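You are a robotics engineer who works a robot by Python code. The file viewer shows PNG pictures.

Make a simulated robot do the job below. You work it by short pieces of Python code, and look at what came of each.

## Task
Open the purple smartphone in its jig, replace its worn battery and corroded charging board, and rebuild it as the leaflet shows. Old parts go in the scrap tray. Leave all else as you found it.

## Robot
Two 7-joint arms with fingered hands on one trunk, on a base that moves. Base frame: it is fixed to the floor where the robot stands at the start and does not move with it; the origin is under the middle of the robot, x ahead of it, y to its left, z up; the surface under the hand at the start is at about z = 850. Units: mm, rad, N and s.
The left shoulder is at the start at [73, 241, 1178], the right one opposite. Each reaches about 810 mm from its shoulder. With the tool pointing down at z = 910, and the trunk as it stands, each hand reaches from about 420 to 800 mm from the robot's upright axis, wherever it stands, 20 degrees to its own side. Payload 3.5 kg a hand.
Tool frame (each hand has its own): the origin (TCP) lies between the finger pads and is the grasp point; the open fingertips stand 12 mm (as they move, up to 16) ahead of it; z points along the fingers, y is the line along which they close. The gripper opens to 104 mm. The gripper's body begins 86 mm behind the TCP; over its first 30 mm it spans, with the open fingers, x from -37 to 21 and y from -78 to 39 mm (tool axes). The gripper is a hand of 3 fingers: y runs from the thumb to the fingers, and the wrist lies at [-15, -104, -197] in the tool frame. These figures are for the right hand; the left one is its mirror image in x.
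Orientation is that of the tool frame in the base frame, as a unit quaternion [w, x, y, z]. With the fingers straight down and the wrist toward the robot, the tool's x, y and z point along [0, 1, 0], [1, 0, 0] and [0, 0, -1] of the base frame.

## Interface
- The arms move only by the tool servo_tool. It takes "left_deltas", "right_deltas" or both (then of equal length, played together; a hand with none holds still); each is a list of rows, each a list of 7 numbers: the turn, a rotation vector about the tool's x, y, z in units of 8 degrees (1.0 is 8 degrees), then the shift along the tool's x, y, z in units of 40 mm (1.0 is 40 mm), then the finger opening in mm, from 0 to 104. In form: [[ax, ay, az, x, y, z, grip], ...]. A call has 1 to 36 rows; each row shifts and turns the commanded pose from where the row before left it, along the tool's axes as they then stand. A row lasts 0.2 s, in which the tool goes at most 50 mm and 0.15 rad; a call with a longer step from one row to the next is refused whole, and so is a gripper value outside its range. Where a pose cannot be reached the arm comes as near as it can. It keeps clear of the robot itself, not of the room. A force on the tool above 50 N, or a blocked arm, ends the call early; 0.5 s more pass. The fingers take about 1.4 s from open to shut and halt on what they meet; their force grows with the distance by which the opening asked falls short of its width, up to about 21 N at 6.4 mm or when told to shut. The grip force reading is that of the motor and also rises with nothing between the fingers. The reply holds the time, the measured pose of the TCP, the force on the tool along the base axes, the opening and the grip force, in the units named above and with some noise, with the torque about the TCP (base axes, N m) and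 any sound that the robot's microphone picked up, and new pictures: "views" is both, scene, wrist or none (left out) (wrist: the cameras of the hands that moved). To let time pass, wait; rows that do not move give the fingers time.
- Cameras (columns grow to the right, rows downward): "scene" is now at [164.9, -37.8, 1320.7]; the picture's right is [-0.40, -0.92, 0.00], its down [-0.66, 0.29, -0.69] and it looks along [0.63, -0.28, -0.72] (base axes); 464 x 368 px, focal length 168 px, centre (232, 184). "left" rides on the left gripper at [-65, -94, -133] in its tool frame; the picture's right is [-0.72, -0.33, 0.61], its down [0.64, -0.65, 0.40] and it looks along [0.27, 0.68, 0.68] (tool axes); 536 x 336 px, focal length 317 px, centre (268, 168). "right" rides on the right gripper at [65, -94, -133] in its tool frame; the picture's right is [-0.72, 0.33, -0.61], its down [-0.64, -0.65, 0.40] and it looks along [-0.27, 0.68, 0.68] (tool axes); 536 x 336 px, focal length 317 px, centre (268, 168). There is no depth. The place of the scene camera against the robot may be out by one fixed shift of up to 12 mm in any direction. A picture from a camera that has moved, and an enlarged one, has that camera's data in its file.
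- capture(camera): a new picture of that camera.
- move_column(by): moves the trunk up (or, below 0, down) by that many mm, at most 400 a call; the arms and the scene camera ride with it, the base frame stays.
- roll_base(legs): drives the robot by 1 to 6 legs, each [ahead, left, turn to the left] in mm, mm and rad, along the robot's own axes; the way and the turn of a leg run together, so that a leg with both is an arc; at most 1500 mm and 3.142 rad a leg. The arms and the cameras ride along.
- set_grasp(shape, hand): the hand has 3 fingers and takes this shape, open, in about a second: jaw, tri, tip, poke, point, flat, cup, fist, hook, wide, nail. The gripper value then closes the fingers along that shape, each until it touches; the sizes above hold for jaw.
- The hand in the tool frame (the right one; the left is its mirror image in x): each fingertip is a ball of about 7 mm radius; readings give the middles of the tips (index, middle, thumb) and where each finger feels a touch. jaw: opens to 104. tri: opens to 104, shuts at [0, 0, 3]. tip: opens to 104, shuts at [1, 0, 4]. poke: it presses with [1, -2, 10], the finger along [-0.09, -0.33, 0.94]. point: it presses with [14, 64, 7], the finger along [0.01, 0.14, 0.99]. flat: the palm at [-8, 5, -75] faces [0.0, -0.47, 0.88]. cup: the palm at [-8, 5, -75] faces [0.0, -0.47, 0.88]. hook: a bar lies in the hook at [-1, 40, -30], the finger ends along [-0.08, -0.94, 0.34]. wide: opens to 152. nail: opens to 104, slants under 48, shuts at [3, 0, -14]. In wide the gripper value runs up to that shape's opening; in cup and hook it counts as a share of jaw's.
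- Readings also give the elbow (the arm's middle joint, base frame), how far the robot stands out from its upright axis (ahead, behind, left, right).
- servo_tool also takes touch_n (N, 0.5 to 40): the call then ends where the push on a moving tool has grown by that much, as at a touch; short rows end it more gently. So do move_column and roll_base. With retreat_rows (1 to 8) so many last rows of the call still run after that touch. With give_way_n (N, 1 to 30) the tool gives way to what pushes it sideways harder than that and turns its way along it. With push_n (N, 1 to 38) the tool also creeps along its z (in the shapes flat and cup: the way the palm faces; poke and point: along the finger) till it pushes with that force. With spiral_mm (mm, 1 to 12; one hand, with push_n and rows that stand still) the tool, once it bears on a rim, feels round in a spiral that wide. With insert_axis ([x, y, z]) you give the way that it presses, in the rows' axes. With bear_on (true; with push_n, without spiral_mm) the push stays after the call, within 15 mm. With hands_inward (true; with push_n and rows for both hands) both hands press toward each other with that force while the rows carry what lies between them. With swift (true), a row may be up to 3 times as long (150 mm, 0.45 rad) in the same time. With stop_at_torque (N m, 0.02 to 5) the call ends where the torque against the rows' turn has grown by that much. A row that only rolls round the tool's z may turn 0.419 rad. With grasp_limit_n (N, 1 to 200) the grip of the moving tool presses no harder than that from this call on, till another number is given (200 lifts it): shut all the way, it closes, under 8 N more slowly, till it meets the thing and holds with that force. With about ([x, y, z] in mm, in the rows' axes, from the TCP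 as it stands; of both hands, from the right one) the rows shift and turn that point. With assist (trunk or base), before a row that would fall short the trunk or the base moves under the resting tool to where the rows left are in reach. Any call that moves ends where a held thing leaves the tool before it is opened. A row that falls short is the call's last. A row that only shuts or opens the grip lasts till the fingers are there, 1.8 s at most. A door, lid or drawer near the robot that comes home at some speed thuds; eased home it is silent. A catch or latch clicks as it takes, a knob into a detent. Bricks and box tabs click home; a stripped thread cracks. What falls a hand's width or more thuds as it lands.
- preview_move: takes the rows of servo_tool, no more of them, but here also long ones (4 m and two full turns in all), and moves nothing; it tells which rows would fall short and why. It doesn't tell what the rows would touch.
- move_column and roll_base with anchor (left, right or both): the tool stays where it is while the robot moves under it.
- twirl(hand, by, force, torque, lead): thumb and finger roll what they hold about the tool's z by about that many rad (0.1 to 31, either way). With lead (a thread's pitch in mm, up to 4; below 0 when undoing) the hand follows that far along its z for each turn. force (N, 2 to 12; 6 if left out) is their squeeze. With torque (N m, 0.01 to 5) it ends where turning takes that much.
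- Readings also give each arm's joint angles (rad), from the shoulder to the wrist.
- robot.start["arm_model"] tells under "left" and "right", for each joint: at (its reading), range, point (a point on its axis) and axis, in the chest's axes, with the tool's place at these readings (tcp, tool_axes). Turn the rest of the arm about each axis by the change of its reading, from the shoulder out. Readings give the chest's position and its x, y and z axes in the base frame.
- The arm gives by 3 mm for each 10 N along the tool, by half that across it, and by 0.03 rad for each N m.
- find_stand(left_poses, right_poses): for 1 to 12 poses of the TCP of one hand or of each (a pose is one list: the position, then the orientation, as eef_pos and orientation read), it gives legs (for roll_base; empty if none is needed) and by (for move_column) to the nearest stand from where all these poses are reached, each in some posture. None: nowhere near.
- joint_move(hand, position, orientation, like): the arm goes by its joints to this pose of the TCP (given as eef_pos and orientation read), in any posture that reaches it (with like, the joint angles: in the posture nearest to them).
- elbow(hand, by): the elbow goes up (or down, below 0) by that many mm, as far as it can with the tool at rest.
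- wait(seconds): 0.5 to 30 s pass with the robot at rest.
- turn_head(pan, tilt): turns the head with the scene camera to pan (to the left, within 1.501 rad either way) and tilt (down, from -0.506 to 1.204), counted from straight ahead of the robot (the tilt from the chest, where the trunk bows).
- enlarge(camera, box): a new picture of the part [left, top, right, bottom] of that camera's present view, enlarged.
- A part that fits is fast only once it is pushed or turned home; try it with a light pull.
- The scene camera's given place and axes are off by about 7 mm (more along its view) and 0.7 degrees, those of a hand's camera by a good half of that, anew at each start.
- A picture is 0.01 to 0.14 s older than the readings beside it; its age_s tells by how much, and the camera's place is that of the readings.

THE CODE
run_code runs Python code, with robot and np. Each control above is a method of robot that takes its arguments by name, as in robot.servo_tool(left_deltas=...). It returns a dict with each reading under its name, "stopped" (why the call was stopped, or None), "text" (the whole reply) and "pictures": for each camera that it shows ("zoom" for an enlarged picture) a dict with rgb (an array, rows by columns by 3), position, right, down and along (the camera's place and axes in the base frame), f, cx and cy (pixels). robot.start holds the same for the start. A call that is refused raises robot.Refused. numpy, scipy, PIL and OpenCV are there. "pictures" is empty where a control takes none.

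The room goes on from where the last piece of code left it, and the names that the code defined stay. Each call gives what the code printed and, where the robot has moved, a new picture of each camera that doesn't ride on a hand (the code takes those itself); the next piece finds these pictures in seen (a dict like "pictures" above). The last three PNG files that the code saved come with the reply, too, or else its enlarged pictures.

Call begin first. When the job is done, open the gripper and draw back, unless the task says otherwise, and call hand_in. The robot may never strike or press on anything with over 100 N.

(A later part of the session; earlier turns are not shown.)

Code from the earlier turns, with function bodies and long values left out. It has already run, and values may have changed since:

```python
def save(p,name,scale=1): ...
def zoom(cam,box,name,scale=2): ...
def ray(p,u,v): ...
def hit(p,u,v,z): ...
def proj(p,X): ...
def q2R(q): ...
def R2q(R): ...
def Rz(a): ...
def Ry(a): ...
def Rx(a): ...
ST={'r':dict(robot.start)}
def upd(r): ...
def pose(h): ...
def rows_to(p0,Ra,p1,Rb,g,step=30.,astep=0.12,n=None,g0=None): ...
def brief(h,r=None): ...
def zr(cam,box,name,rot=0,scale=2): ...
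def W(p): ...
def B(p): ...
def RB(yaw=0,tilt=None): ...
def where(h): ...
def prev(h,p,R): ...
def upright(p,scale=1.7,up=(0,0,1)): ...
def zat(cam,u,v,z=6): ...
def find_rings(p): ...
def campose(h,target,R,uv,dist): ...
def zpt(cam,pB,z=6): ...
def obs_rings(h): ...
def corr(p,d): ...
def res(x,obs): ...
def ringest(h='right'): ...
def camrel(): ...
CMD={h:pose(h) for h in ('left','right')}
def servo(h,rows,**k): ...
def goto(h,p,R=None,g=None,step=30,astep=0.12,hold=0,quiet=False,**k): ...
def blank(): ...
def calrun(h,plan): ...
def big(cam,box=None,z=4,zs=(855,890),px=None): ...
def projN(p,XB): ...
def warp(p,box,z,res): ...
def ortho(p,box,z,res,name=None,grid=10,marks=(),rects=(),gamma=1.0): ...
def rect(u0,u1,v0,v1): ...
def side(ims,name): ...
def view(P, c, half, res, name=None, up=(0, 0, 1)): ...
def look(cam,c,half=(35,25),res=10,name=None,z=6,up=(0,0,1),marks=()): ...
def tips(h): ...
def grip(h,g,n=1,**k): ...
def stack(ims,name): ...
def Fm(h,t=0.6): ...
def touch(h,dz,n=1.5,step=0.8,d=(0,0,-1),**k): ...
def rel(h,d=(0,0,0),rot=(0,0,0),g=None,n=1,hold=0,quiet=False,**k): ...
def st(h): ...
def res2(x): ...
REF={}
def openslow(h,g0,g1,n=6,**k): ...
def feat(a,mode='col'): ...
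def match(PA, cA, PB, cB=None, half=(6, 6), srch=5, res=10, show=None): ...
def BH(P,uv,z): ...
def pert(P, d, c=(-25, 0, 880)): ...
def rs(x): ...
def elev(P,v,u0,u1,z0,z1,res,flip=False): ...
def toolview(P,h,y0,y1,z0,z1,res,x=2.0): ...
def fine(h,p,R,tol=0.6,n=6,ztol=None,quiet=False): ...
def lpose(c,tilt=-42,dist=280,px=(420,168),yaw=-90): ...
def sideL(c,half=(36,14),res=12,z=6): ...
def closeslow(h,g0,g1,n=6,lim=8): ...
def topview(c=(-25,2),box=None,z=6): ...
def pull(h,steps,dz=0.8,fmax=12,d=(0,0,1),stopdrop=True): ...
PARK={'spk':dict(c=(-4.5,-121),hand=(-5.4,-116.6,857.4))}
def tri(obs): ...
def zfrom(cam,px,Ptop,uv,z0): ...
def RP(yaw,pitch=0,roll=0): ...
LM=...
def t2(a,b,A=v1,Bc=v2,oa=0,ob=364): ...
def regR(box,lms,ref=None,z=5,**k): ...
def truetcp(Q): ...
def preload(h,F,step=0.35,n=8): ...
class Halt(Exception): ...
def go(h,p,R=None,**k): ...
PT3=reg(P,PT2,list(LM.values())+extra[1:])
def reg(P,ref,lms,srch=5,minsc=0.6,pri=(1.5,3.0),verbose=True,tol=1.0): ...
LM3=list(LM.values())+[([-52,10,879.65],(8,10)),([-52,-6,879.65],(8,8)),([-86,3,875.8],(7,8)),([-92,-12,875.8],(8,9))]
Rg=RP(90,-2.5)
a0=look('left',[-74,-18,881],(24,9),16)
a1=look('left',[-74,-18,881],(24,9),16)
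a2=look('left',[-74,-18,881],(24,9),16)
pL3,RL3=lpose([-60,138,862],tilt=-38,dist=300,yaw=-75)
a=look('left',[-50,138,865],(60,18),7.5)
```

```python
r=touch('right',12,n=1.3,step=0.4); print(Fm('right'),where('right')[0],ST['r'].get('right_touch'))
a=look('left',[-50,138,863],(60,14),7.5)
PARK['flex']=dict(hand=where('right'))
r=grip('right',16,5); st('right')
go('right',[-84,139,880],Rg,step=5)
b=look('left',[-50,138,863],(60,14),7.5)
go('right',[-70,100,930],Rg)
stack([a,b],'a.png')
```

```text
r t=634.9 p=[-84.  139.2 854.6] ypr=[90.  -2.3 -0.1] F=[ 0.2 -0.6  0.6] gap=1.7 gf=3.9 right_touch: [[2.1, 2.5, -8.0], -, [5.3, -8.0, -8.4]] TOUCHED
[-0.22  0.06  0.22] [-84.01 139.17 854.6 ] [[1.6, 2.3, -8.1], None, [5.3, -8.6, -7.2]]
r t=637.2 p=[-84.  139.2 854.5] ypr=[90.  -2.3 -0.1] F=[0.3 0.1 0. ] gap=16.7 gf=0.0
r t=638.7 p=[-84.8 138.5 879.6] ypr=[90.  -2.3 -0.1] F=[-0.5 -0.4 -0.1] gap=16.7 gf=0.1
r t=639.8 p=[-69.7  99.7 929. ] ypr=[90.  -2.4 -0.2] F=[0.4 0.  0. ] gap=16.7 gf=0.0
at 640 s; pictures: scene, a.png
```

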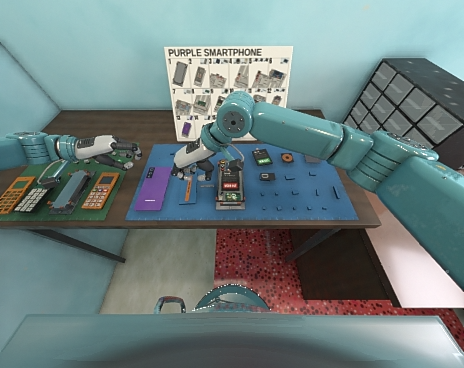

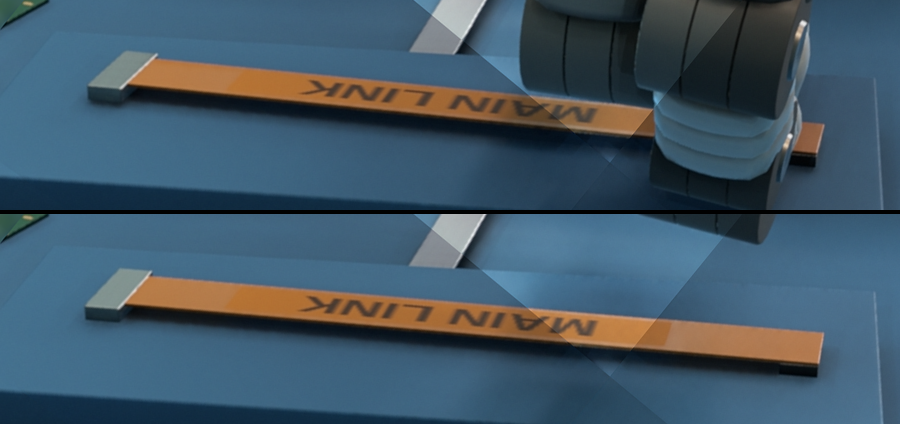

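```python
go('left',[-40,250,980],RB(-60))
P=topview(); PT4=reg(P,PT3,LM3); REF['T4']=PT4
ortho(PT4,[-108,22,-40,42],879.65,7,'a.png')
Rg=RP(90,0)
go('right',[-34,2,920],Rg,g=60); grip('right',53,3); print(ST['r']['right_finger_gap'],ST['r']['right_fingertips'])
pLf,RLf=lpose([-33,10,881],tilt=-42,dist=300,yaw=-45); print(pLf); go('left',pLf,RLf)
go('right',[-34,2,890],Rg,step=8)
fine('right',[-34,2,882],Rg,tol=0.6,n=3)
Q=regR([-105,60,-35,45],LM3,ref=PT4); print(truetcp(Q)); REF['bat']=dict(R=Q)
a=look('left',[-33,2,883],(45,18),10)
stack([a,view(Q,[-33,2,882],(45,22),10)],'b.png')
```

```text
l t=641.5 p=[-40.4 249.1 979.6] ypr=[-59.8   0.5   0. ] F=[0.  0.2 0.1] gap=19.5 gf=0.1
reg [ 0.   -1.06  0.1  -0.03 -0.24 -0.69] n 9 / 9 res [0.01 0.   0.   0.01 0.02 0.01 0.01 0.01 0.  ] sc [1.   1.   0.99 1.   0.96 0.99 0.99 1.   0.99]
r t=646.0 p=[-31.8   1.8 918.5] ypr=[90.1 -0.1 -0.1] F=[ 0.  -0.6 -0.6] gap=60.4 gf=0.1
54.0 [[0.9, 33.1, -9.5], [-9.2, -4.0, -48.6], [0.0, -33.0, -10.8]]
[-59.43 157.21 946.37]
l t=652.1 p=[-57.3 158.5 946.7] ypr=[-45.1 -42.    0. ] F=[-0.1 -0.3  0. ] gap=19.5 gf=0.1
r t=653.3 p=[-33.5   2.1 889.4] ypr=[90.  -0.1 -0.1] F=[ 0.6 -0.6  0.3] gap=53.5 gf=0.1
r t=656.9 p=[-35.6   2.2 881.1] ypr=[90.  -0.1 -0.1] F=[-0.3 -0.4  0.3] gap=53.5 gf=0.1
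reg [ 1.89 -0.29  0.87 -0.52  0.26  0.93] n 6 / 6 res [0.13 0.2  0.05 0.01 0.02 0.07] sc [0.74 0.76 0.99 0.98 0.99 0.99]
(array([-33.75,   1.86, 881.97]), array([90.04, -0.1 , -0.08]))
at 657 s; pictures: scene, a.png, b.png
```

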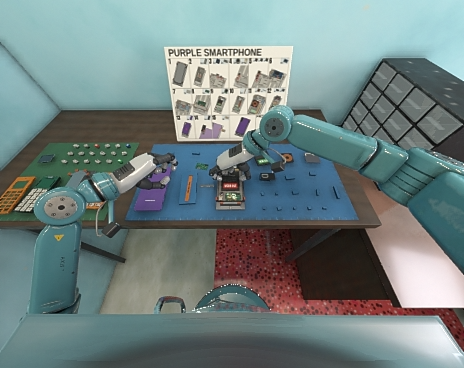

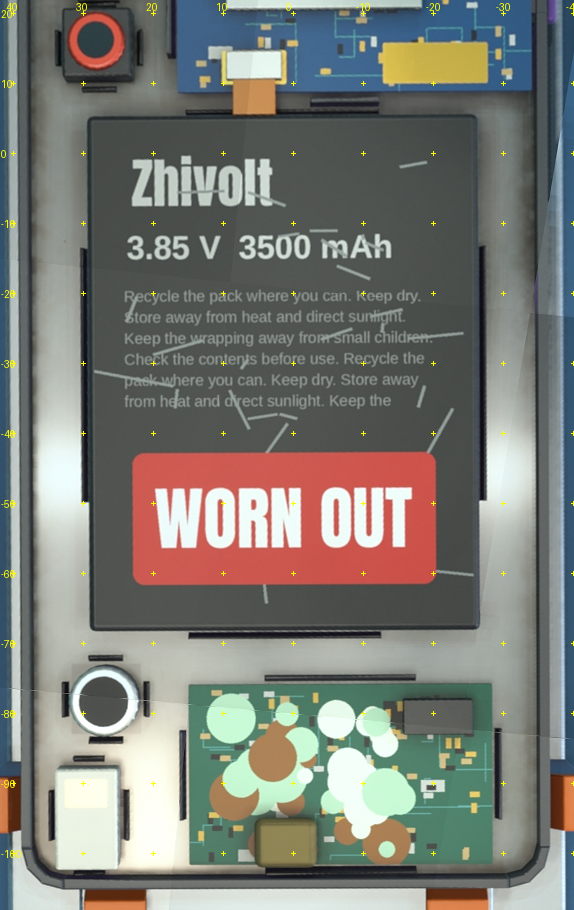

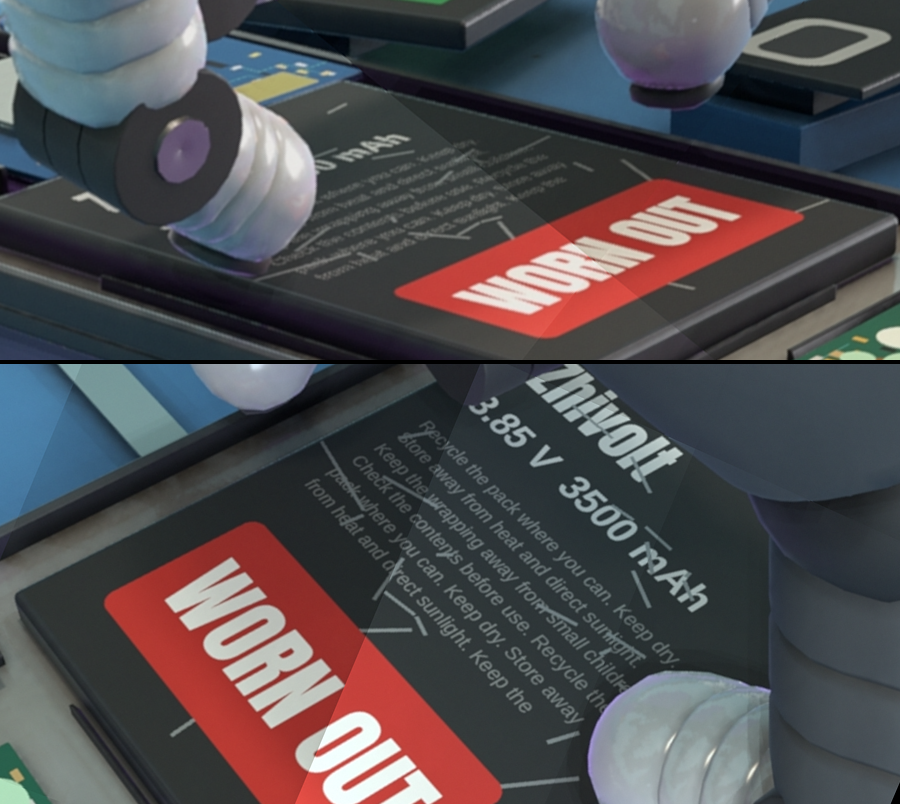

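```python
rel('right',(0.5,-1.2,-1),hold=2)
r=touch('right',9,n=1.5,step=0.4); print(Fm('right'),where('right')[0],ST['r'].get('right_touch'),ST['r']['right_fingertips'])
Q=regR([-105,60,-35,45],LM3,ref=PT4); print(truetcp(Q))
a=look('left',[-33,2,881],(45,16),10)
stack([a,view(Q,[-33,2,882],(45,26),10)],'b.png')
```

```text
r t=657.6 p=[-34.7   0.9 880.7] ypr=[90.  -0.1  0. ] F=[ 0.1 -0.2 -0.1] gap=53.5 gf=0.0
r t=661.6 p=[-35.3   0.9 875.3] ypr=[90.  -0.1 -0.1] F=[ 0.5 -0.2 -0.3] gap=53.2 gf=0.0 TOUCHED
[ 0.26 -0.09  0.32] [-35.29   0.9  875.3 ] None [[0.9, 33.1, -9.5], [-8.1, -3.7, -46.8], [0.0, -33.0, -10.8]]
reg [ 0.44 -1.02  0.35 -0.72 -0.27  1.84] n 6 / 6 res [0.14 0.23 0.04 0.01 0.03 0.06] sc [0.7  0.76 0.98 0.98 0.99 0.99]
(array([-34.85,  -0.14, 875.65]), array([90.1 , -0.09, -0.11]))
at 662 s; pictures: scene, b.png
```

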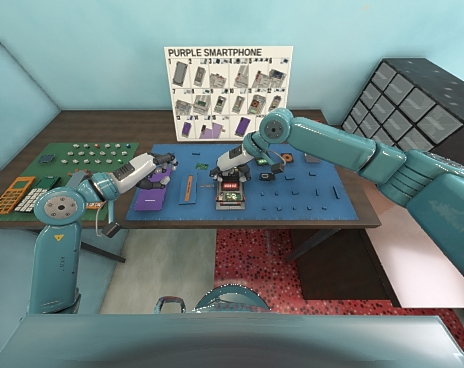

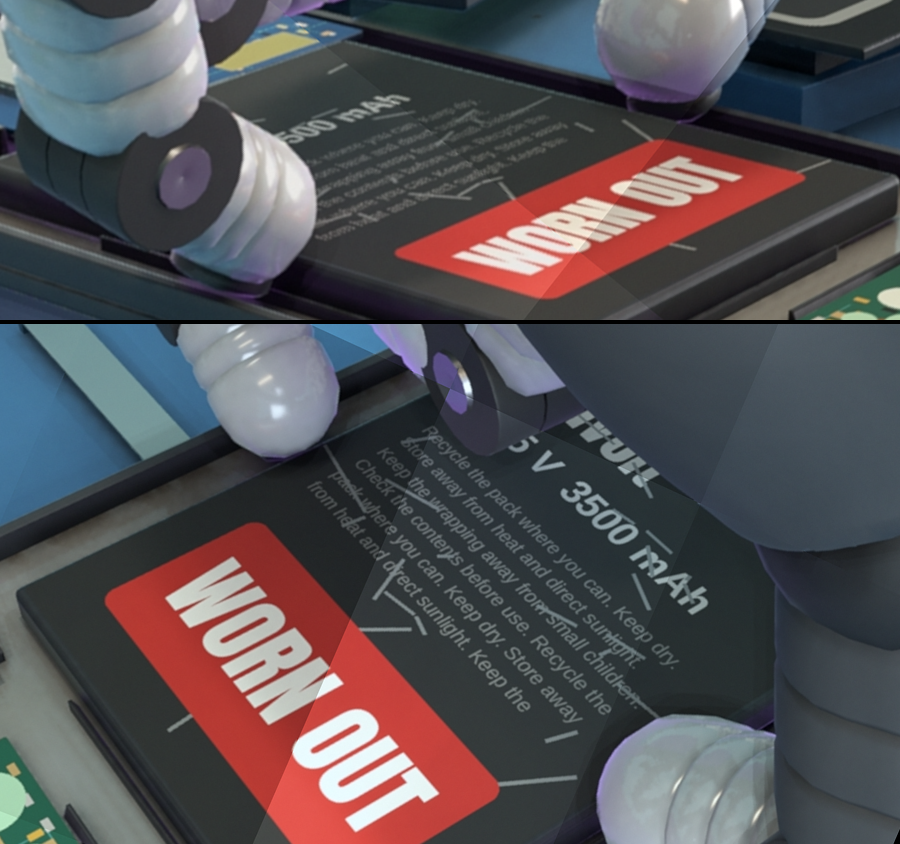

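```python
preload('right',2.0)
r=rel('right',(0,0,-1.6),g=42,n=3,hold=4,grasp_limit_n=4); print(r['right_fingertips'])
a=look('left',[-33,2,881],(45,16),10)
P=big('right',[-80,10,-35,45],z=5,zs=(872,890))
stack([a,view(P,[-33,2,882],(45,26),10)],'b.png')
```

```text
r t=667.3 p=[-35.1   0.9 875.2] ypr=[90.  -0.  -0.1] F=[0.6 0.2 2.4] gap=53.5 gf=0.1 right_touch: [[-0.3, 30.1, -4.5], -, [-2.1, -34.5, -3.5]]
r t=668.9 p=[-33.6   2.4 872.6] ypr=[90.  -0.1 -0.1] F=[ 1.1  3.8 -0.4] gap=46.1 gf=4.2 right_touch: [[-4.5, 28.3, -6.5], -, [-1.6, -22.0, -7.9]] stopped in row 3 (right hand): the held thing left the tool; the commanded pose is now the measured one
[[1.6, 32.1, -12.9], [-8.7, -4.0, -54.5], [1.2, -28.0, -15.2]]
at 669 s; pictures: scene, b.png
```

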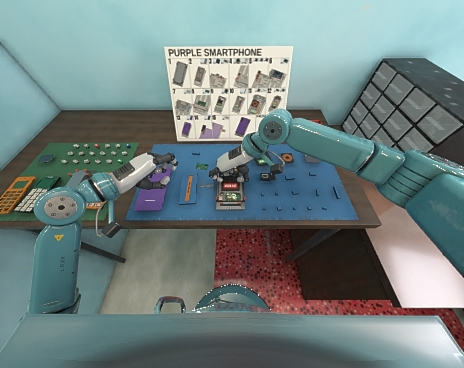

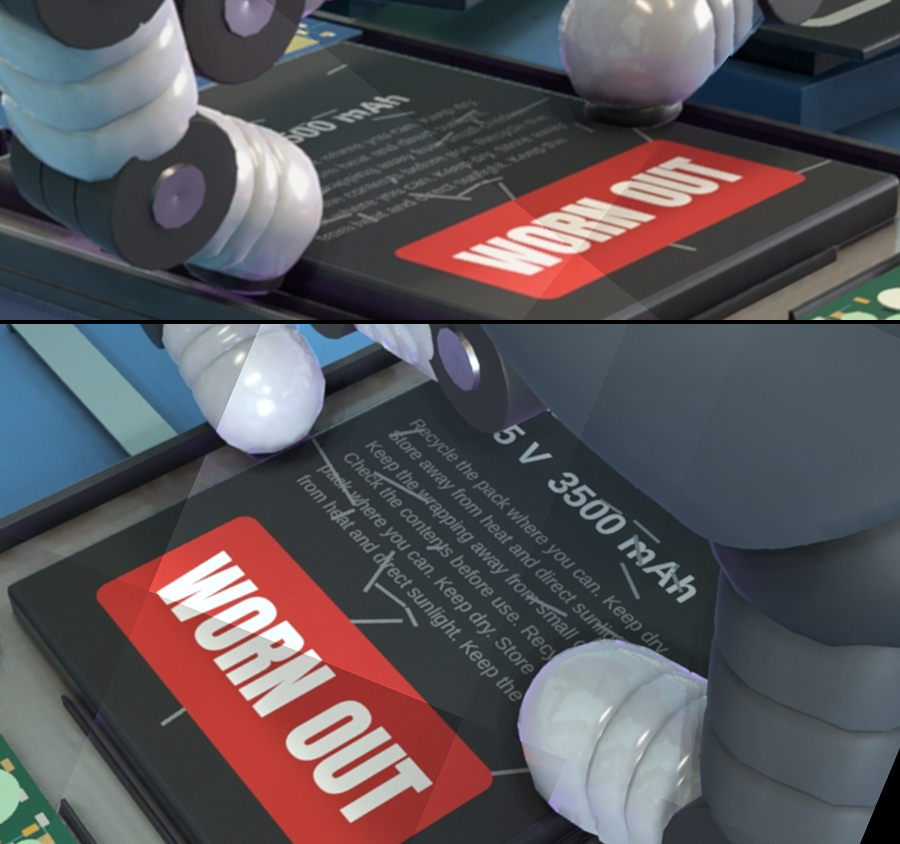

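```python
rel('right',(0,0.8,0),hold=1,quiet=True)
r=rel('right',(0,0,5),g=49,n=3,hold=2); r=rel('right',(0,0,4),g=55,n=2,hold=2)
grip('right',51,4); print(ST['r']['right_finger_gap'],ST['r']['right_fingertips'])
CMD['right']=pose('right')
Rg=RP(90,1.5)
go('right',[-34.5,2.3,884],Rg,hold=1)
fine('right',[-34.5,2.3,878.5],Rg,tol=0.5,n=3)
Q=regR([-105,60,-35,45],LM3,ref=PT4); print(truetcp(Q)); print(ST['r']['right_fingertips'])
a=look('left',[-33,2,881],(45,16),10)
stack([a,view(Q,[-33,2,882],(45,26),10)],'b.png')
```

```text
r t=670.5 p=[-34.1   2.5 878.9] ypr=[90.  -0.1 -0.1] F=[ 0.1 -0.1 -0.4] gap=49.7 gf=0.0
r t=671.4 p=[-34.3   2.2 881.2] ypr=[90.  -0.1 -0.1] F=[-0.3 -0.1 -0. ] gap=54.6 gf=0.0
53.7 [[-0.1, 29.8, -10.1], [-9.3, -3.7, -55.1], [0.0, -31.3, -10.1]]
r t=673.7 p=[-35.4   3.  883.8] ypr=[90.   1.3  0. ] F=[-0.4 -0.7 -0.1] gap=51.9 gf=0.1
r t=677.3 p=[-33.3   3.  877.6] ypr=[90.   1.3  0. ] F=[ 0.1  0.  -0.2] gap=51.5 gf=0.1
reg [ 1.69 -0.87  0.56 -0.4  -0.17  1.29] n 6 / 6 res [0.14 0.2  0.04 0.01 0.02 0.05] sc [0.74 0.76 0.98 0.99 0.99 0.99]
(array([-31.6 ,   2.12, 878.16]), array([90.06,  1.3 , -0.  ]))
[[0.7, 32.5, -12.1], [-9.3, -4.0, -47.2], [1.2, -33.3, -12.1]]
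at 677 s; pictures: scene, b.png
```

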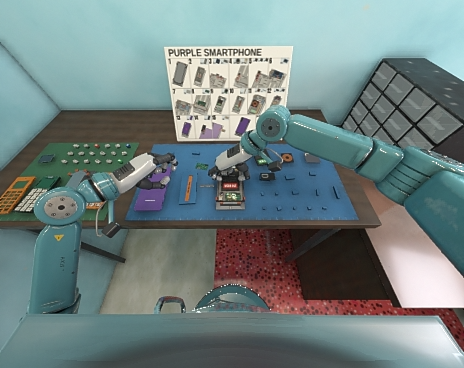

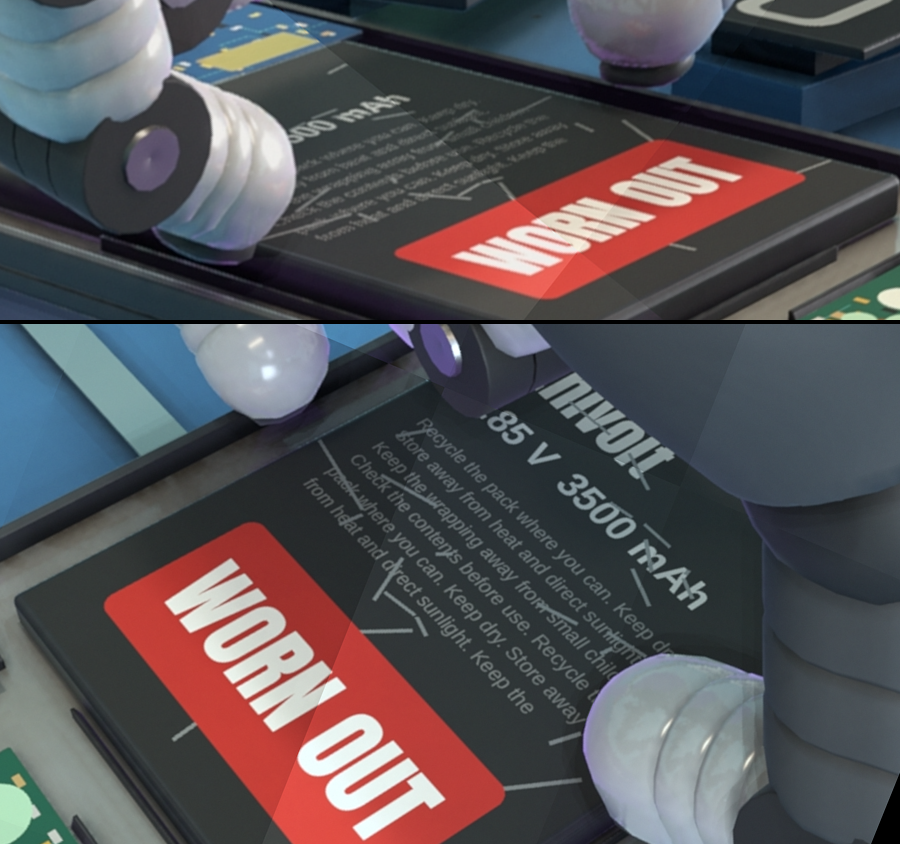

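```python
rel('right',(-1.2,-0.4,0),hold=2)
r=touch('right',8,n=1.6,step=0.4); preload('right',1.5); print(ST['r']['right_fingertips'])
Q=regR([-105,60,-35,45],LM3,ref=PT4); print(truetcp(Q))
a=look('left',[-33,2,881],(45,16),10)
stack([a,view(Q,[-33,2,882],(45,26),10)],'b.png')
```

```text
r t=678.0 p=[-33.5   2.3 877.1] ypr=[90.   1.3  0. ] F=[-0.2  0.   0.1] gap=51.5 gf=0.1
r t=681.8 p=[-33.1   3.1 874. ] ypr=[90.   1.3  0.1] F=[0.4 1.1 2.1] gap=50.8 gf=0.0 right_touch: [[3.3, 34.4, -5.6], -, -] TOUCHED
r t=684.4 p=[-33.2   2.9 874. ] ypr=[90.   1.3 -0.1] F=[-0.1 -0.5  2.3] gap=50.9 gf=0.1 right_touch: [[3.8, 36.3, -5.8], -, -]
[[-0.8, 33.1, -12.5], [-9.3, -4.0, -47.2], [1.2, -33.3, -12.1]]
reg [ 1.16 -0.91  0.67 -0.39 -0.06  0.96] n 6 / 6 res [0.14 0.19 0.04 0.01 0.02 0.05] sc [0.73 0.76 0.98 0.99 0.99 0.99]
(array([-32.  ,   2.03, 874.67]), array([90.04,  1.28, -0.11]))
at 684 s; pictures: scene, b.png
```

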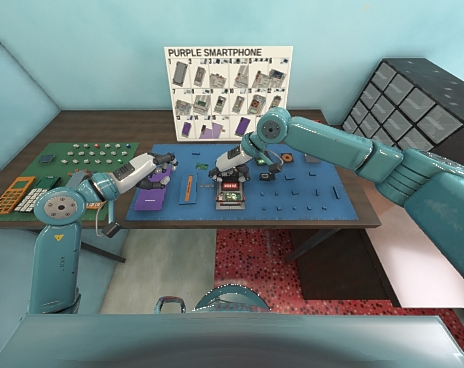

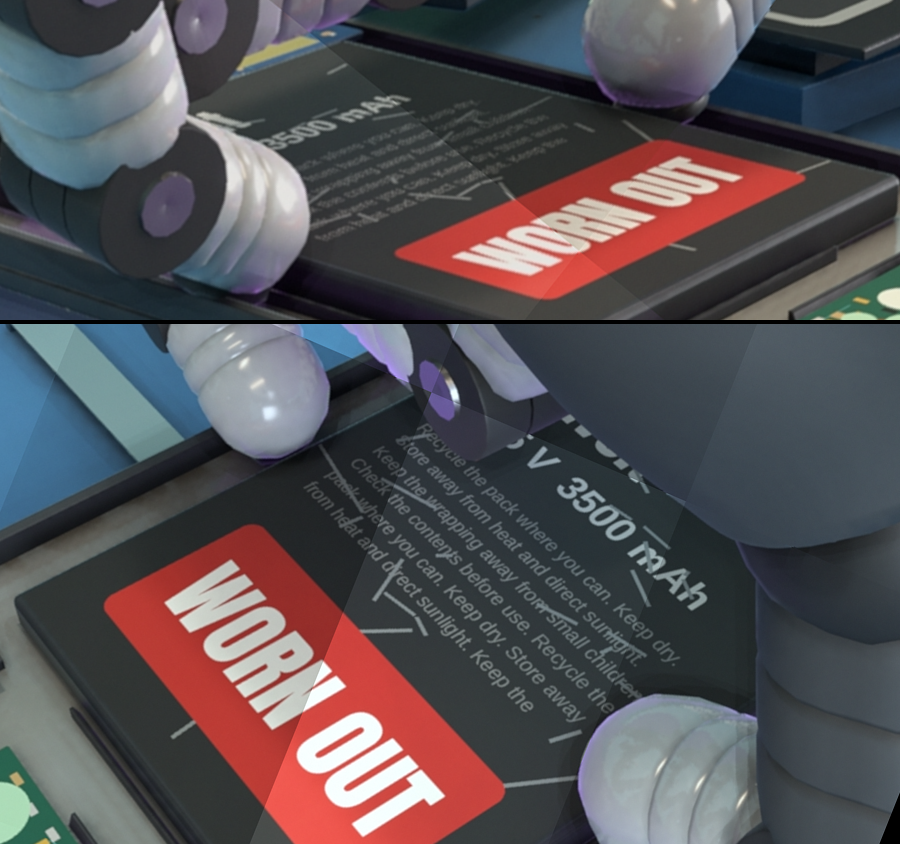

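```python
r=rel('right',(0,0.0,-0.6),rot=(1.2,0,0),n=2,hold=2)
preload('right',4.0); print(ST['r']['right_fingertips'])
a=look('left',[-33,2,881],(45,16),10); a.save('b.png')
```

```text
r t=685.6 p=[-35.5   2.  873.4] ypr=[90.   0.4  0.1] F=[ 0.8 -0.4  2.6] gap=50.8 gf=0.0 right_touch: [[2.1, 34.2, -6.2], -, [-2.3, -35.6, -4.6]]
r t=689.4 p=[-35.3   1.9 873.2] ypr=[90.   0.2 -0. ] F=[0.1 0.2 4.3] gap=50.5 gf=0.2 right_touch: [[2.7, 34.9, -5.8], -, [-3.6, -37.6, -4.5]]
[[-0.2, 32.9, -12.1], [-9.3, -4.0, -47.2], [0.3, -34.3, -12.7]]
at 689 s; pictures: scene, b.png
```

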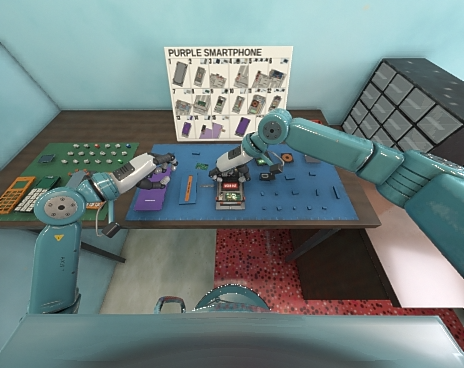

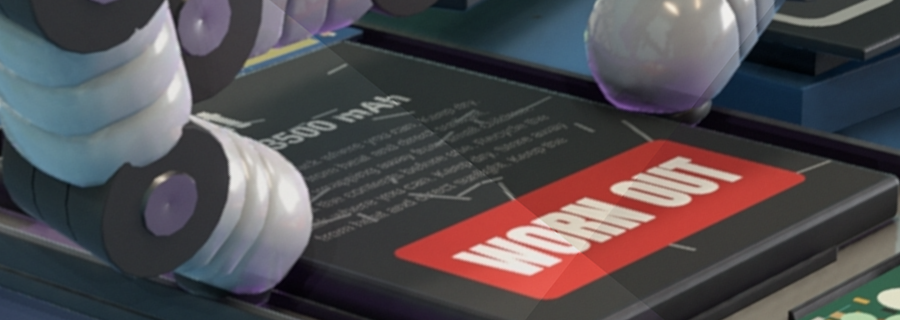

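```python
r=rel('right',(0,0.3,-1.3),g=43,n=1,hold=5,grasp_limit_n=6); print(r['right_fingertips'])
a=look('left',[-33,2,881],(45,16),10); a.save('b.png')
```

```text
r t=690.7 p=[-35.    2.9 872.2] ypr=[89.9  0.2 -0. ] F=[-0.1 -1.2  5.9] gap=50.0 gf=5.3 right_touch: [[1.8, 30.6, -7.4], -, [-0.4, -28.2, -6.1]]
[[0.2, 32.1, -12.1], [-8.6, -3.9, -55.2], [-0.5, -31.7, -12.7]]
at 691 s; pictures: scene, b.png
```

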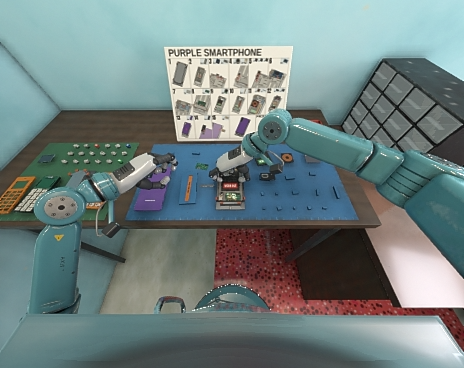

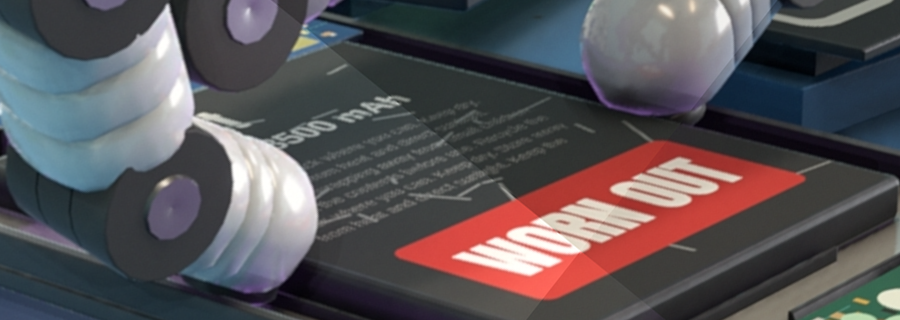

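```python
r=rel('right',(0,-0.4,0.4),hold=3,grasp_limit_n=200)
r=pull('right',14,dz=0.5,fmax=12)
a=look('left',[-33,2,881],(45,16),10); a.save('b.png')
```

```text
r t=691.6 p=[-35.1   2.9 872.3] ypr=[89.9  0.2 -0. ] F=[ 0.8 -0.2  4.4] gap=50.0 gf=5.3 right_touch: [[0.3, 28.5, -7.4], -, [-1.0, -27.0, -5.6]]
r t=692.3 p=[-35.1   2.9 872.3] ypr=[89.9  0.2 -0. ] F=[ 0.3 -0.4  4.9] gap=50.0 gf=5.0 right_touch: [[-0.6, 28.6, -6.6], -, [-0.5, -27.9, -5.9]]
       [0.2, 32.1, -12.1] [-0.5, -31.7, -12.7]
r t=693.0 p=[-35.1   2.8 872.4] ypr=[89.9  0.5 -0.1] F=[0.1 0.1 3. ] gap=50.0 gf=5.3 right_touch: [[-0.9, 28.3, -7.0], -, [-0.7, -27.4, -6.6]]
       [0.2, 32.1, -12.1] [-0.5, -31.7, -12.7]
r t=693.7 p=[-35.1   2.8 872.7] ypr=[90.   0.4  0.1] F=[ 0.2 -0.   1.4] gap=50.1 gf=4.9 right_touch: [[-2.2, 28.7, -7.4], -, [-0.8, -27.5, -6.1]]
       [0.2, 32.1, -12.1] [-0.5, -31.7, -12.7]
r t=694.4 p=[-35.1   2.7 872.7] ypr=[90.   0.3 -0.1] F=[ 0.1 -0.1  1.1] gap=50.1 gf=5.6 right_touch: [[-1.6, 28.6, -6.3], -, [-0.8, -28.2, -5.9]]
       [0.2, 32.1, -12.1] [-0.5, -31.7, -12.7]
r t=695.1 p=[-35.1   2.8 872.7] ypr=[90.   0.3 -0.1] F=[-0.1 -0.2  0.9] gap=50.3 gf=5.8 right_touch: [[-1.9, 28.3, -6.4], -, [-0.6, -27.8, -5.7]]
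       [0.2, 32.1, -12.1] [-0.5, -31.7, -12.7]
r t=695.8 p=[-35.8  -0.1 871.6] ypr=[90.   0.4  0.1] F=[ 0.3 -0.5  0.4] gap=50.3 gf=5.0 right_touch: [[-1.2, 28.2, -6.3], -, [-2.4, -27.6, -6.3]]
       [0.2, 32.1, -12.1] [-0.5, -31.7, -12.7]
r t=696.9 p=[-35.7  -0.1 872. ] ypr=[90.1  0.1  0.1] F=[ 0.4 -0.  -1.3] gap=50.4 gf=11.1 right_touch: [[-3.4, 28.6, -6.2], -, [-2.7, -28.6, -5.1]]
       [0.2, 32.1, -12.1] [0.9, -32.7, -13.2]
r t=698.1 p=[-33.9   3.  873. ] ypr=[90.1  0.2  0.1] F=[ 0.8 -0.  -1.4] gap=50.4 gf=20.8 right_touch: [[-3.3, 27.6, -5.7], -, [-2.7, -28.4, -5.1]]
       [0.8, 31.5, -11.5] [0.9, -32.7, -13.2]
r t=698.8 p=[-34.1   2.9 873.1] ypr=[90.1  0.5  0. ] F=[ 0.1 -0.1 -2.2] gap=50.4 gf=21.6 right_touch: [[-4.1, 28.3, -6.4], -, [-2.7, -27.8, -3.5]]
       [0.2, 32.2, -12.3] [0.9, -32.7, -13.2]
r t=699.5 p=[-34.1   2.9 873.2] ypr=[90.1  0.5  0. ] F=[ 0.1  0.3 -5. ] gap=50.5 gf=20.6 right_touch: [[-4.1, 28.3, -5.1], -, [-2.0, -28.4, -4.0]]
       [0.2, 32.2, -12.3] [0.9, -32.7, -13.2]
r t=700.2 p=[-34.1   2.9 873.2] ypr=[90.1  0.5  0. ] F=[-0.6  0.8 -5.3] gap=50.5 gf=20.8 right_touch: [[-4.1, 27.1, -4.8], -, [-2.8, -28.2, -4.8]]
       [0.2, 32.2, -12.3] [0.9, -32.7, -13.2]
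r t=701.1 p=[-34.3   2.8 876.3] ypr=[90.1  0.3 -0.1] F=[ 0.1 -0.  -0.5] gap=50.5 gf=20.7 right_touch: [[-4.3, 27.7, -4.9], -, [-3.7, -28.0, -4.5]] heard: pop
       [0.2, 32.2, -12.3] [0.9, -32.7, -13.2]
at 701 s; pictures: scene, b.png
```

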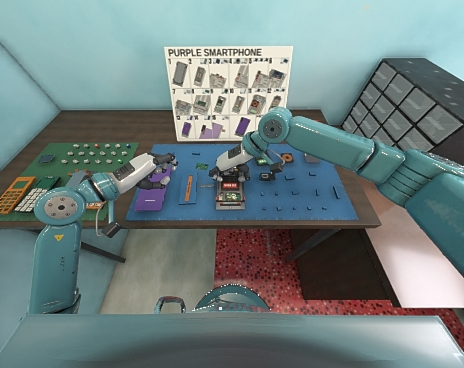

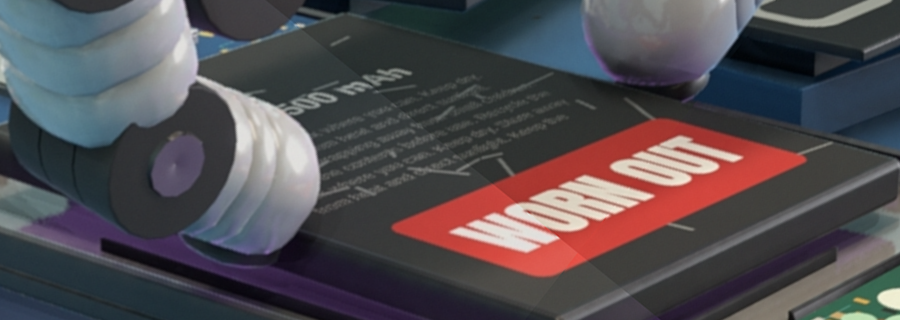

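```python
rel('right',(0,0,5),n=2,hold=1)
Pa=big('right',px=[150,100,330,260],z=3)
upd(robot.wait(seconds=2.0)); st('right')
Pb=big('right',px=[150,100,330,260],z=3)
for k in ('position','right','down','along'): Pb[k]=Pa[k]
print(match(Pa,[-52,10,888],Pb,half=(8,10)),match(Pa,[-52,-8,888],Pb,half=(8,8)))
SC=big('scene',[170,330,-420,-190],z=6,zs=(850,880))
side([ortho(SC,[170,340,-420,-190],852,2.2,grid=20),ortho(SC,[170,340,-420,-190],875,2.2,grid=20)],'a.png')
for yaw in (0,20,40):
    p0,Ra=pose('right'); print(yaw,robot.preview_move(right_deltas=rows_to(p0,Ra,W([235,-300,865]),RB(yaw),43,45,0.14))['text'].split('\nright fingertips')[0][:260])
```

```text
r t=701.8 p=[-35.8   1.4 879.1] ypr=[90.1  0.3 -0.1] F=[-0.2  0.2 -1.1] gap=50.5 gf=20.7 right_touch: [[-4.2, 27.3, -4.7], -, [-3.0, -28.2, -4.0]]
r t=703.8 p=[-35.9   1.3 879.3] ypr=[90.1  0.3 -0.1] F=[ 0.1 -0.1 -0.5] gap=50.5 gf=20.9 right_touch: [[-4.5, 28.5, -4.4], -, [-3.1, -28.5, -3.9]]
(array([-52.,  10., 888.]), 0.9996852278709412) (array([-52.,  -8., 888.]), 0.9997806549072266)
0 every row is in reach
20 right hand would fall short: row 10 (row 10: the arm is stretched; short by 18.0 mm and 0.052 rad; the last pose is in reach with the trunk moved by -150.0 mm; with assist the robot looks for a place from which the rows are in reach)
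40 right hand would fall short: row 9, 10 (row 9: the arm is stretched; short by 22.0 mm and 0.052 rad; the last pose is in reach with the trunk moved by -200.0 mm; with assist the robot looks for a place from which the rows are in reach)
at 704 s; pictures: scene, a.png
```

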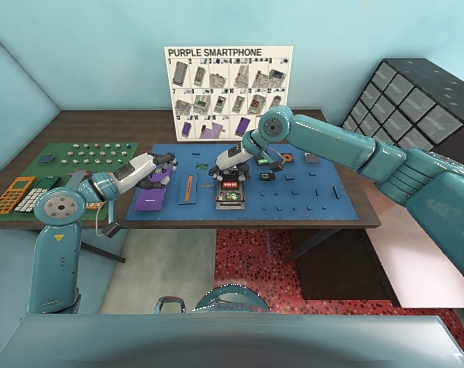

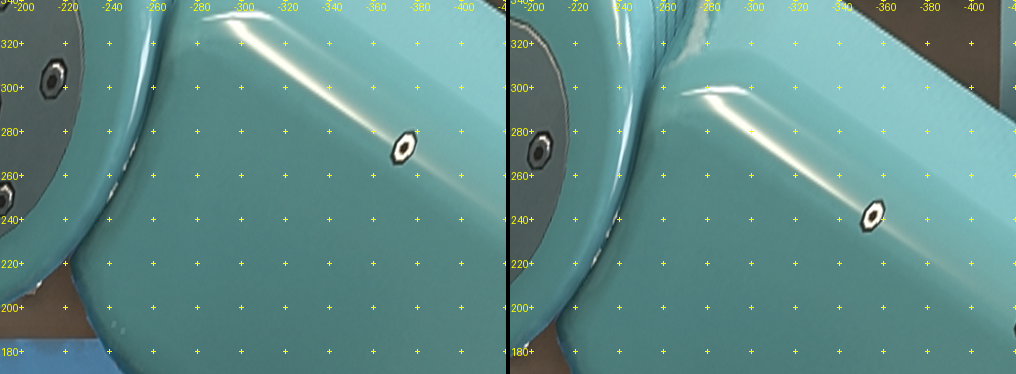

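```python
go('right',[-35,2,935],Rg,step=10)
go('right',[40,-200,945],RB(30),step=16,astep=0.08)
go('right',[100,-370,950],RB(0),step=16,astep=0.08,hold=2)
P=big('right',[170,320,-420,-200],z=3,zs=(850,880))
S=robot.start['pictures']['scene']; S=corr(S,np.zeros(6))
side([ortho(P,[160,330,-420,-190],852,2.2,grid=20),ortho(P,[160,330,-420,-190],872,2.2,grid=20)],'a.png')
side([ortho(S,[160,330,-420,-190],852,2.2,grid=20),ortho(S,[160,330,-420,-190],872,2.2,grid=20)],'b.png')
```

```text
r t=705.5 p=[-37.4   0.5 934.1] ypr=[90.   1.8  0.2] F=[-0.7  0.3 -0.8] gap=50.5 gf=20.9 right_touch: [[-4.4, 28.7, -5.7], -, [-3.3, -26.8, -4.0]]
r t=708.7 p=[  38.2 -200.1  944.8] ypr=[29.8 -0.3 -0.4] F=[ 0.1 -0.3 -0.5] gap=50.5 gf=20.9 right_touch: [[-3.8, 29.0, -5.1], -, [-2.8, -27.5, -4.2]]
r t=711.7 p=[ 100.2 -369.6  950. ] ypr=[0.  0.2 0.1] F=[-0.  -0.3 -0.9] gap=50.4 gf=21.0 right_touch: [[-4.2, 28.8, -4.7], -, [-2.3, -27.2, -4.3]]
at 712 s; pictures: scene, a.png, b.png
```

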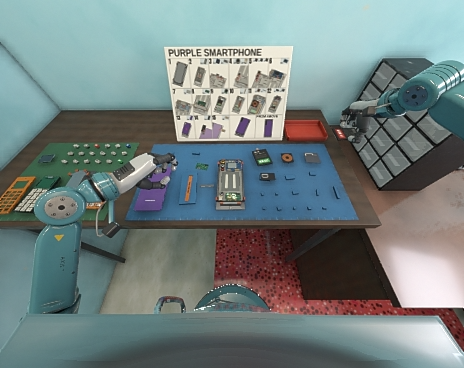

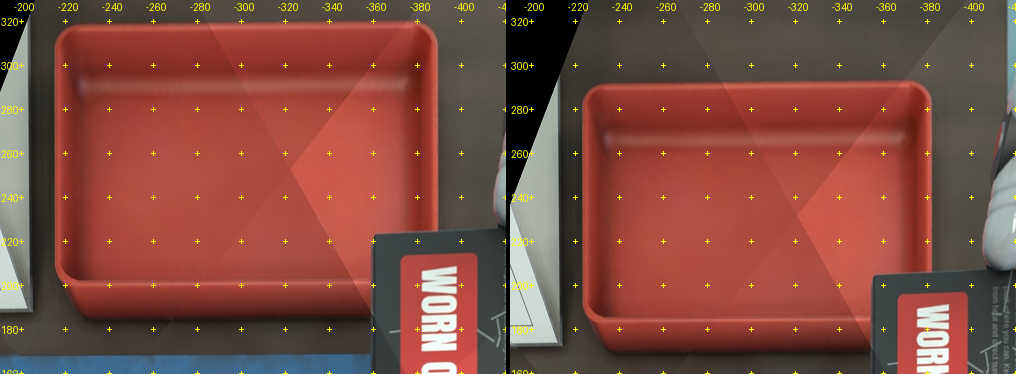

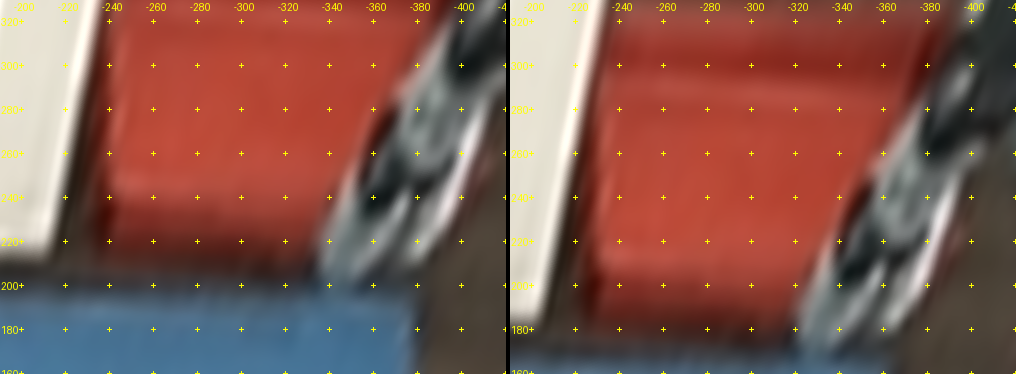

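```python
go('right',[242,-318,930],RB(0),step=16)
go('right',[242,-318,875],RB(0),step=8,hold=1)
r=touch('right',15,n=1.8,step=1.0); print(Fm('right'),where('right')[0],ST['r'].get('right_touch'))
P=big('right',[170,320,-400,-210],z=3,zs=(850,880)); side([view(P,[240,-310,865],(80,55),5),look('scene',[240,-310,870],(90,60),3.5)],'a.png')
```

```text
r t=714.2 p=[ 241.  -318.4  928.3] ypr=[0.  0.3 0. ] F=[ 0.2 -0.2 -0.3] gap=50.4 gf=21.2 right_touch: [[-4.3, 29.6, -5.4], -, [-2.8, -27.4, -4.0]]
r t=716.4 p=[ 241.2 -314.8  875.4] ypr=[ 0.2 -0.2  0. ] F=[-0.3 -0.6 -1.2] gap=50.4 gf=21.3 right_touch: [[-3.9, 28.9, -5.0], -, [-2.7, -27.2, -3.2]]
r t=720.1 p=[ 239.3 -315.2  860.6] ypr=[ 0.2 -0.1  0.1] F=[ 0.4 -0.3 -1. ] gap=50.4 gf=20.5 right_touch: [[-3.7, 29.1, -5.2], -, [-3.0, -26.5, -3.1]]
[-0.11  0.19 -0.41] [ 239.34 -315.26  860.6 ] [[-4.7, 29.4, -5.2], None, [-3.4, -27.1, -3.8]]
at 721 s; pictures: scene, a.png
```

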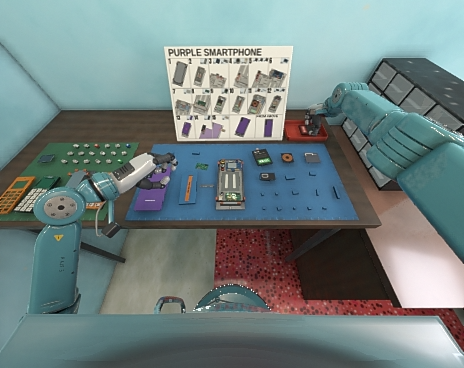

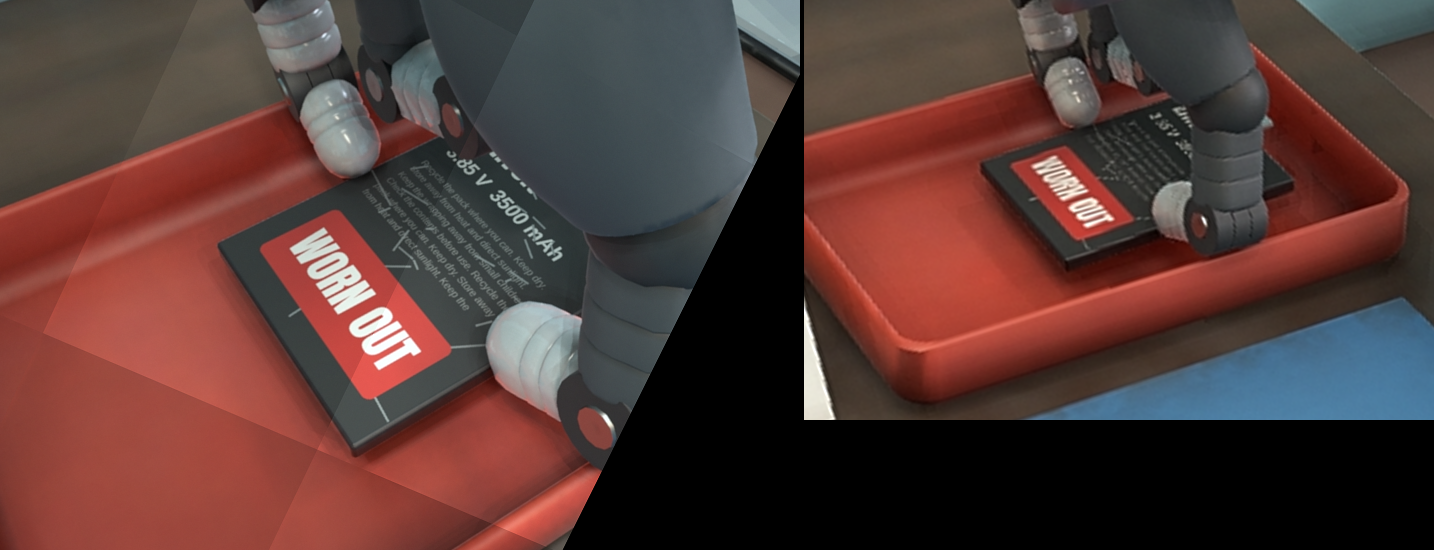

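```python
rel('right',(3,0,0),hold=1,touch_n=2)
r=touch('right',9,n=1.6,step=0.5); print(Fm('right'),where('right')[0],ST['r'].get('right_touch'))
rel('right',(0,0,1.0),hold=1,quiet=True)
r=rel('right',(0,0,2.0),g=55,n=2,hold=3)
go('right',[240,-316,890],RB(0),step=5)
go('right',[200,-316,940],RB(0),g=30)
look('scene',[240,-310,865],(90,60),3.5,'a.png')
```

```text
r t=721.1 p=[ 239.3 -315.3  860.7] ypr=[ 0.2 -0.2  0. ] F=[-0.5  0.4 -0.5] gap=50.4 gf=20.8 right_touch: [[-4.1, 28.2, -4.8], -, [-3.3, -27.1, -3.8]] right hand out of reach, approached as far as the arm can: row 1 (row 1: the arm is stretched; short by 5.0 mm and 0.0 rad)
r t=722.8 p=[ 237.9 -316.5  858.8] ypr=[ 0.2 -0.1  0.1] F=[ 1.3 -0.6  0.8] gap=50.4 gf=20.8 right_touch: [[-3.8, 29.2, -4.9], -, [-2.7, -27.7, -5.7]] TOUCHED
[ 0.57 -0.08  0.34] [ 237.95 -316.72  858.8 ] [[-4.2, 29.0, -4.8], None, [-3.0, -27.9, -5.4]]
r t=725.1 p=[ 238.3 -317.7  862.3] ypr=[ 0.2 -0.2  0. ] F=[0.3 0.3 0.1] gap=54.9 gf=0.0
r t=726.8 p=[ 240.2 -315.9  890.3] ypr=[ 0.2 -0.2  0. ] F=[ 0.1 -0.5  0.3] gap=54.9 gf=0.0
r t=727.9 p=[ 200.4 -317.2  939.5] ypr=[-0.6 -0.  -0.2] F=[-0.7  0.3  0.3] gap=32.2 gf=4.4
at 728 s; pictures: scene, a.png
```

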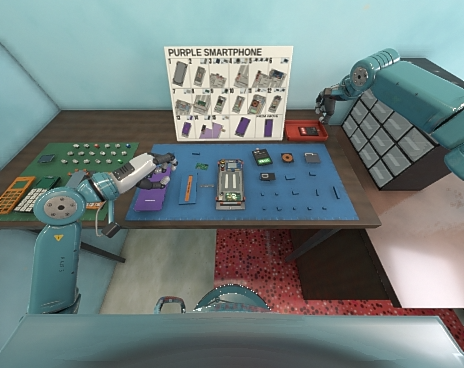

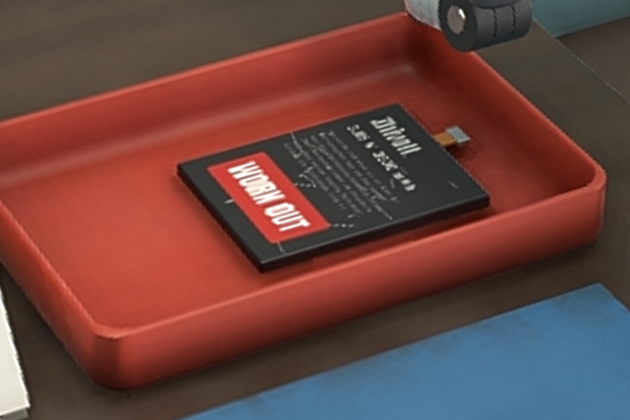

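```python
go('right',[60,-120,990],RB(30),g=20)
go('left',[-40,250,980],RB(-60))
P=topview(); LM5=list(LM.values())+[([-86,3,875.8],(7,8)),([-92,-12,875.8],(8,9))]; PT5=reg(P,PT4,LM5); REF['T5']=PT5
ortho(PT5,[-108,22,-40,42],876,7,'a.png')
Rg=RP(90,-2.5)
go('right',[-94.3,3,920],Rg,g=24); grip('right',11,4,grasp_limit_n=10); print(ST['r']['right_finger_gap'],ST['r']['right_fingertips'])
go('right',[-94.3,3,885],Rg,step=8)
fine('right',[-94.5,3,876],Rg,tol=0.6,n=3)
pLf,RLf=lpose([-97,1,879],tilt=-40,dist=300,yaw=-60); print(pLf); go('left',pLf,RLf)
P=big('right',[-125,-60,-35,45],z=6,zs=(870,890))
a=look('left',[-97,1,881],(30,14),13)
stack([a,view(P,[-97,1,880],(30,18),13),look('scene',[-97,1,882],(45,25),8)],'b.png')
```

```text
r t=730.3 p=[  60.5 -119.4  989.6] ypr=[29.8  0.  -0.2] F=[-0.2  0.   1.1] gap=20.5 gf=0.0
l t=732.2 p=[-39.2 250.1 980.2] ypr=[-60.1   0.2  -0.2] F=[-0.2  0.3 -0.4] gap=19.5 gf=0.0
reg [ 0.06 -0.54  0.39 -0.02  0.11 -1.69] n 7 / 7 res [0.01 0.   0.   0.   0.02 0.02 0.01] sc [0.99 1.   1.   0.99 0.98 0.99 0.99]
r t=736.2 p=[-92.9   1.6 920.2] ypr=[90.  -2.5 -0.3] F=[ 1.   0.2 -0.3] gap=24.6 gf=0.0
10.8 [[3.1, 13.0, -13.1], [-8.7, -3.7, -46.8], [3.2, -13.9, -15.1]]
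r t=739.2 p=[-94.7   3.  885. ] ypr=[89.9 -2.5 -0.1] F=[0.3 1.2 0.3] gap=10.9 gf=0.0
r t=743.0 p=[-95.1   3.7 876.6] ypr=[89.9 -2.4 -0. ] F=[-0.2  0.5 -0.1] gap=10.9 gf=0.1
[-83.25 148.   948.62]
l t=744.8 p=[-84.3 148.  948.9] ypr=[-60.  -39.8   0.2] F=[-0.1 -0.5  0.2] gap=19.5 gf=0.0
at 745 s; pictures: scene, a.png, b.png
```

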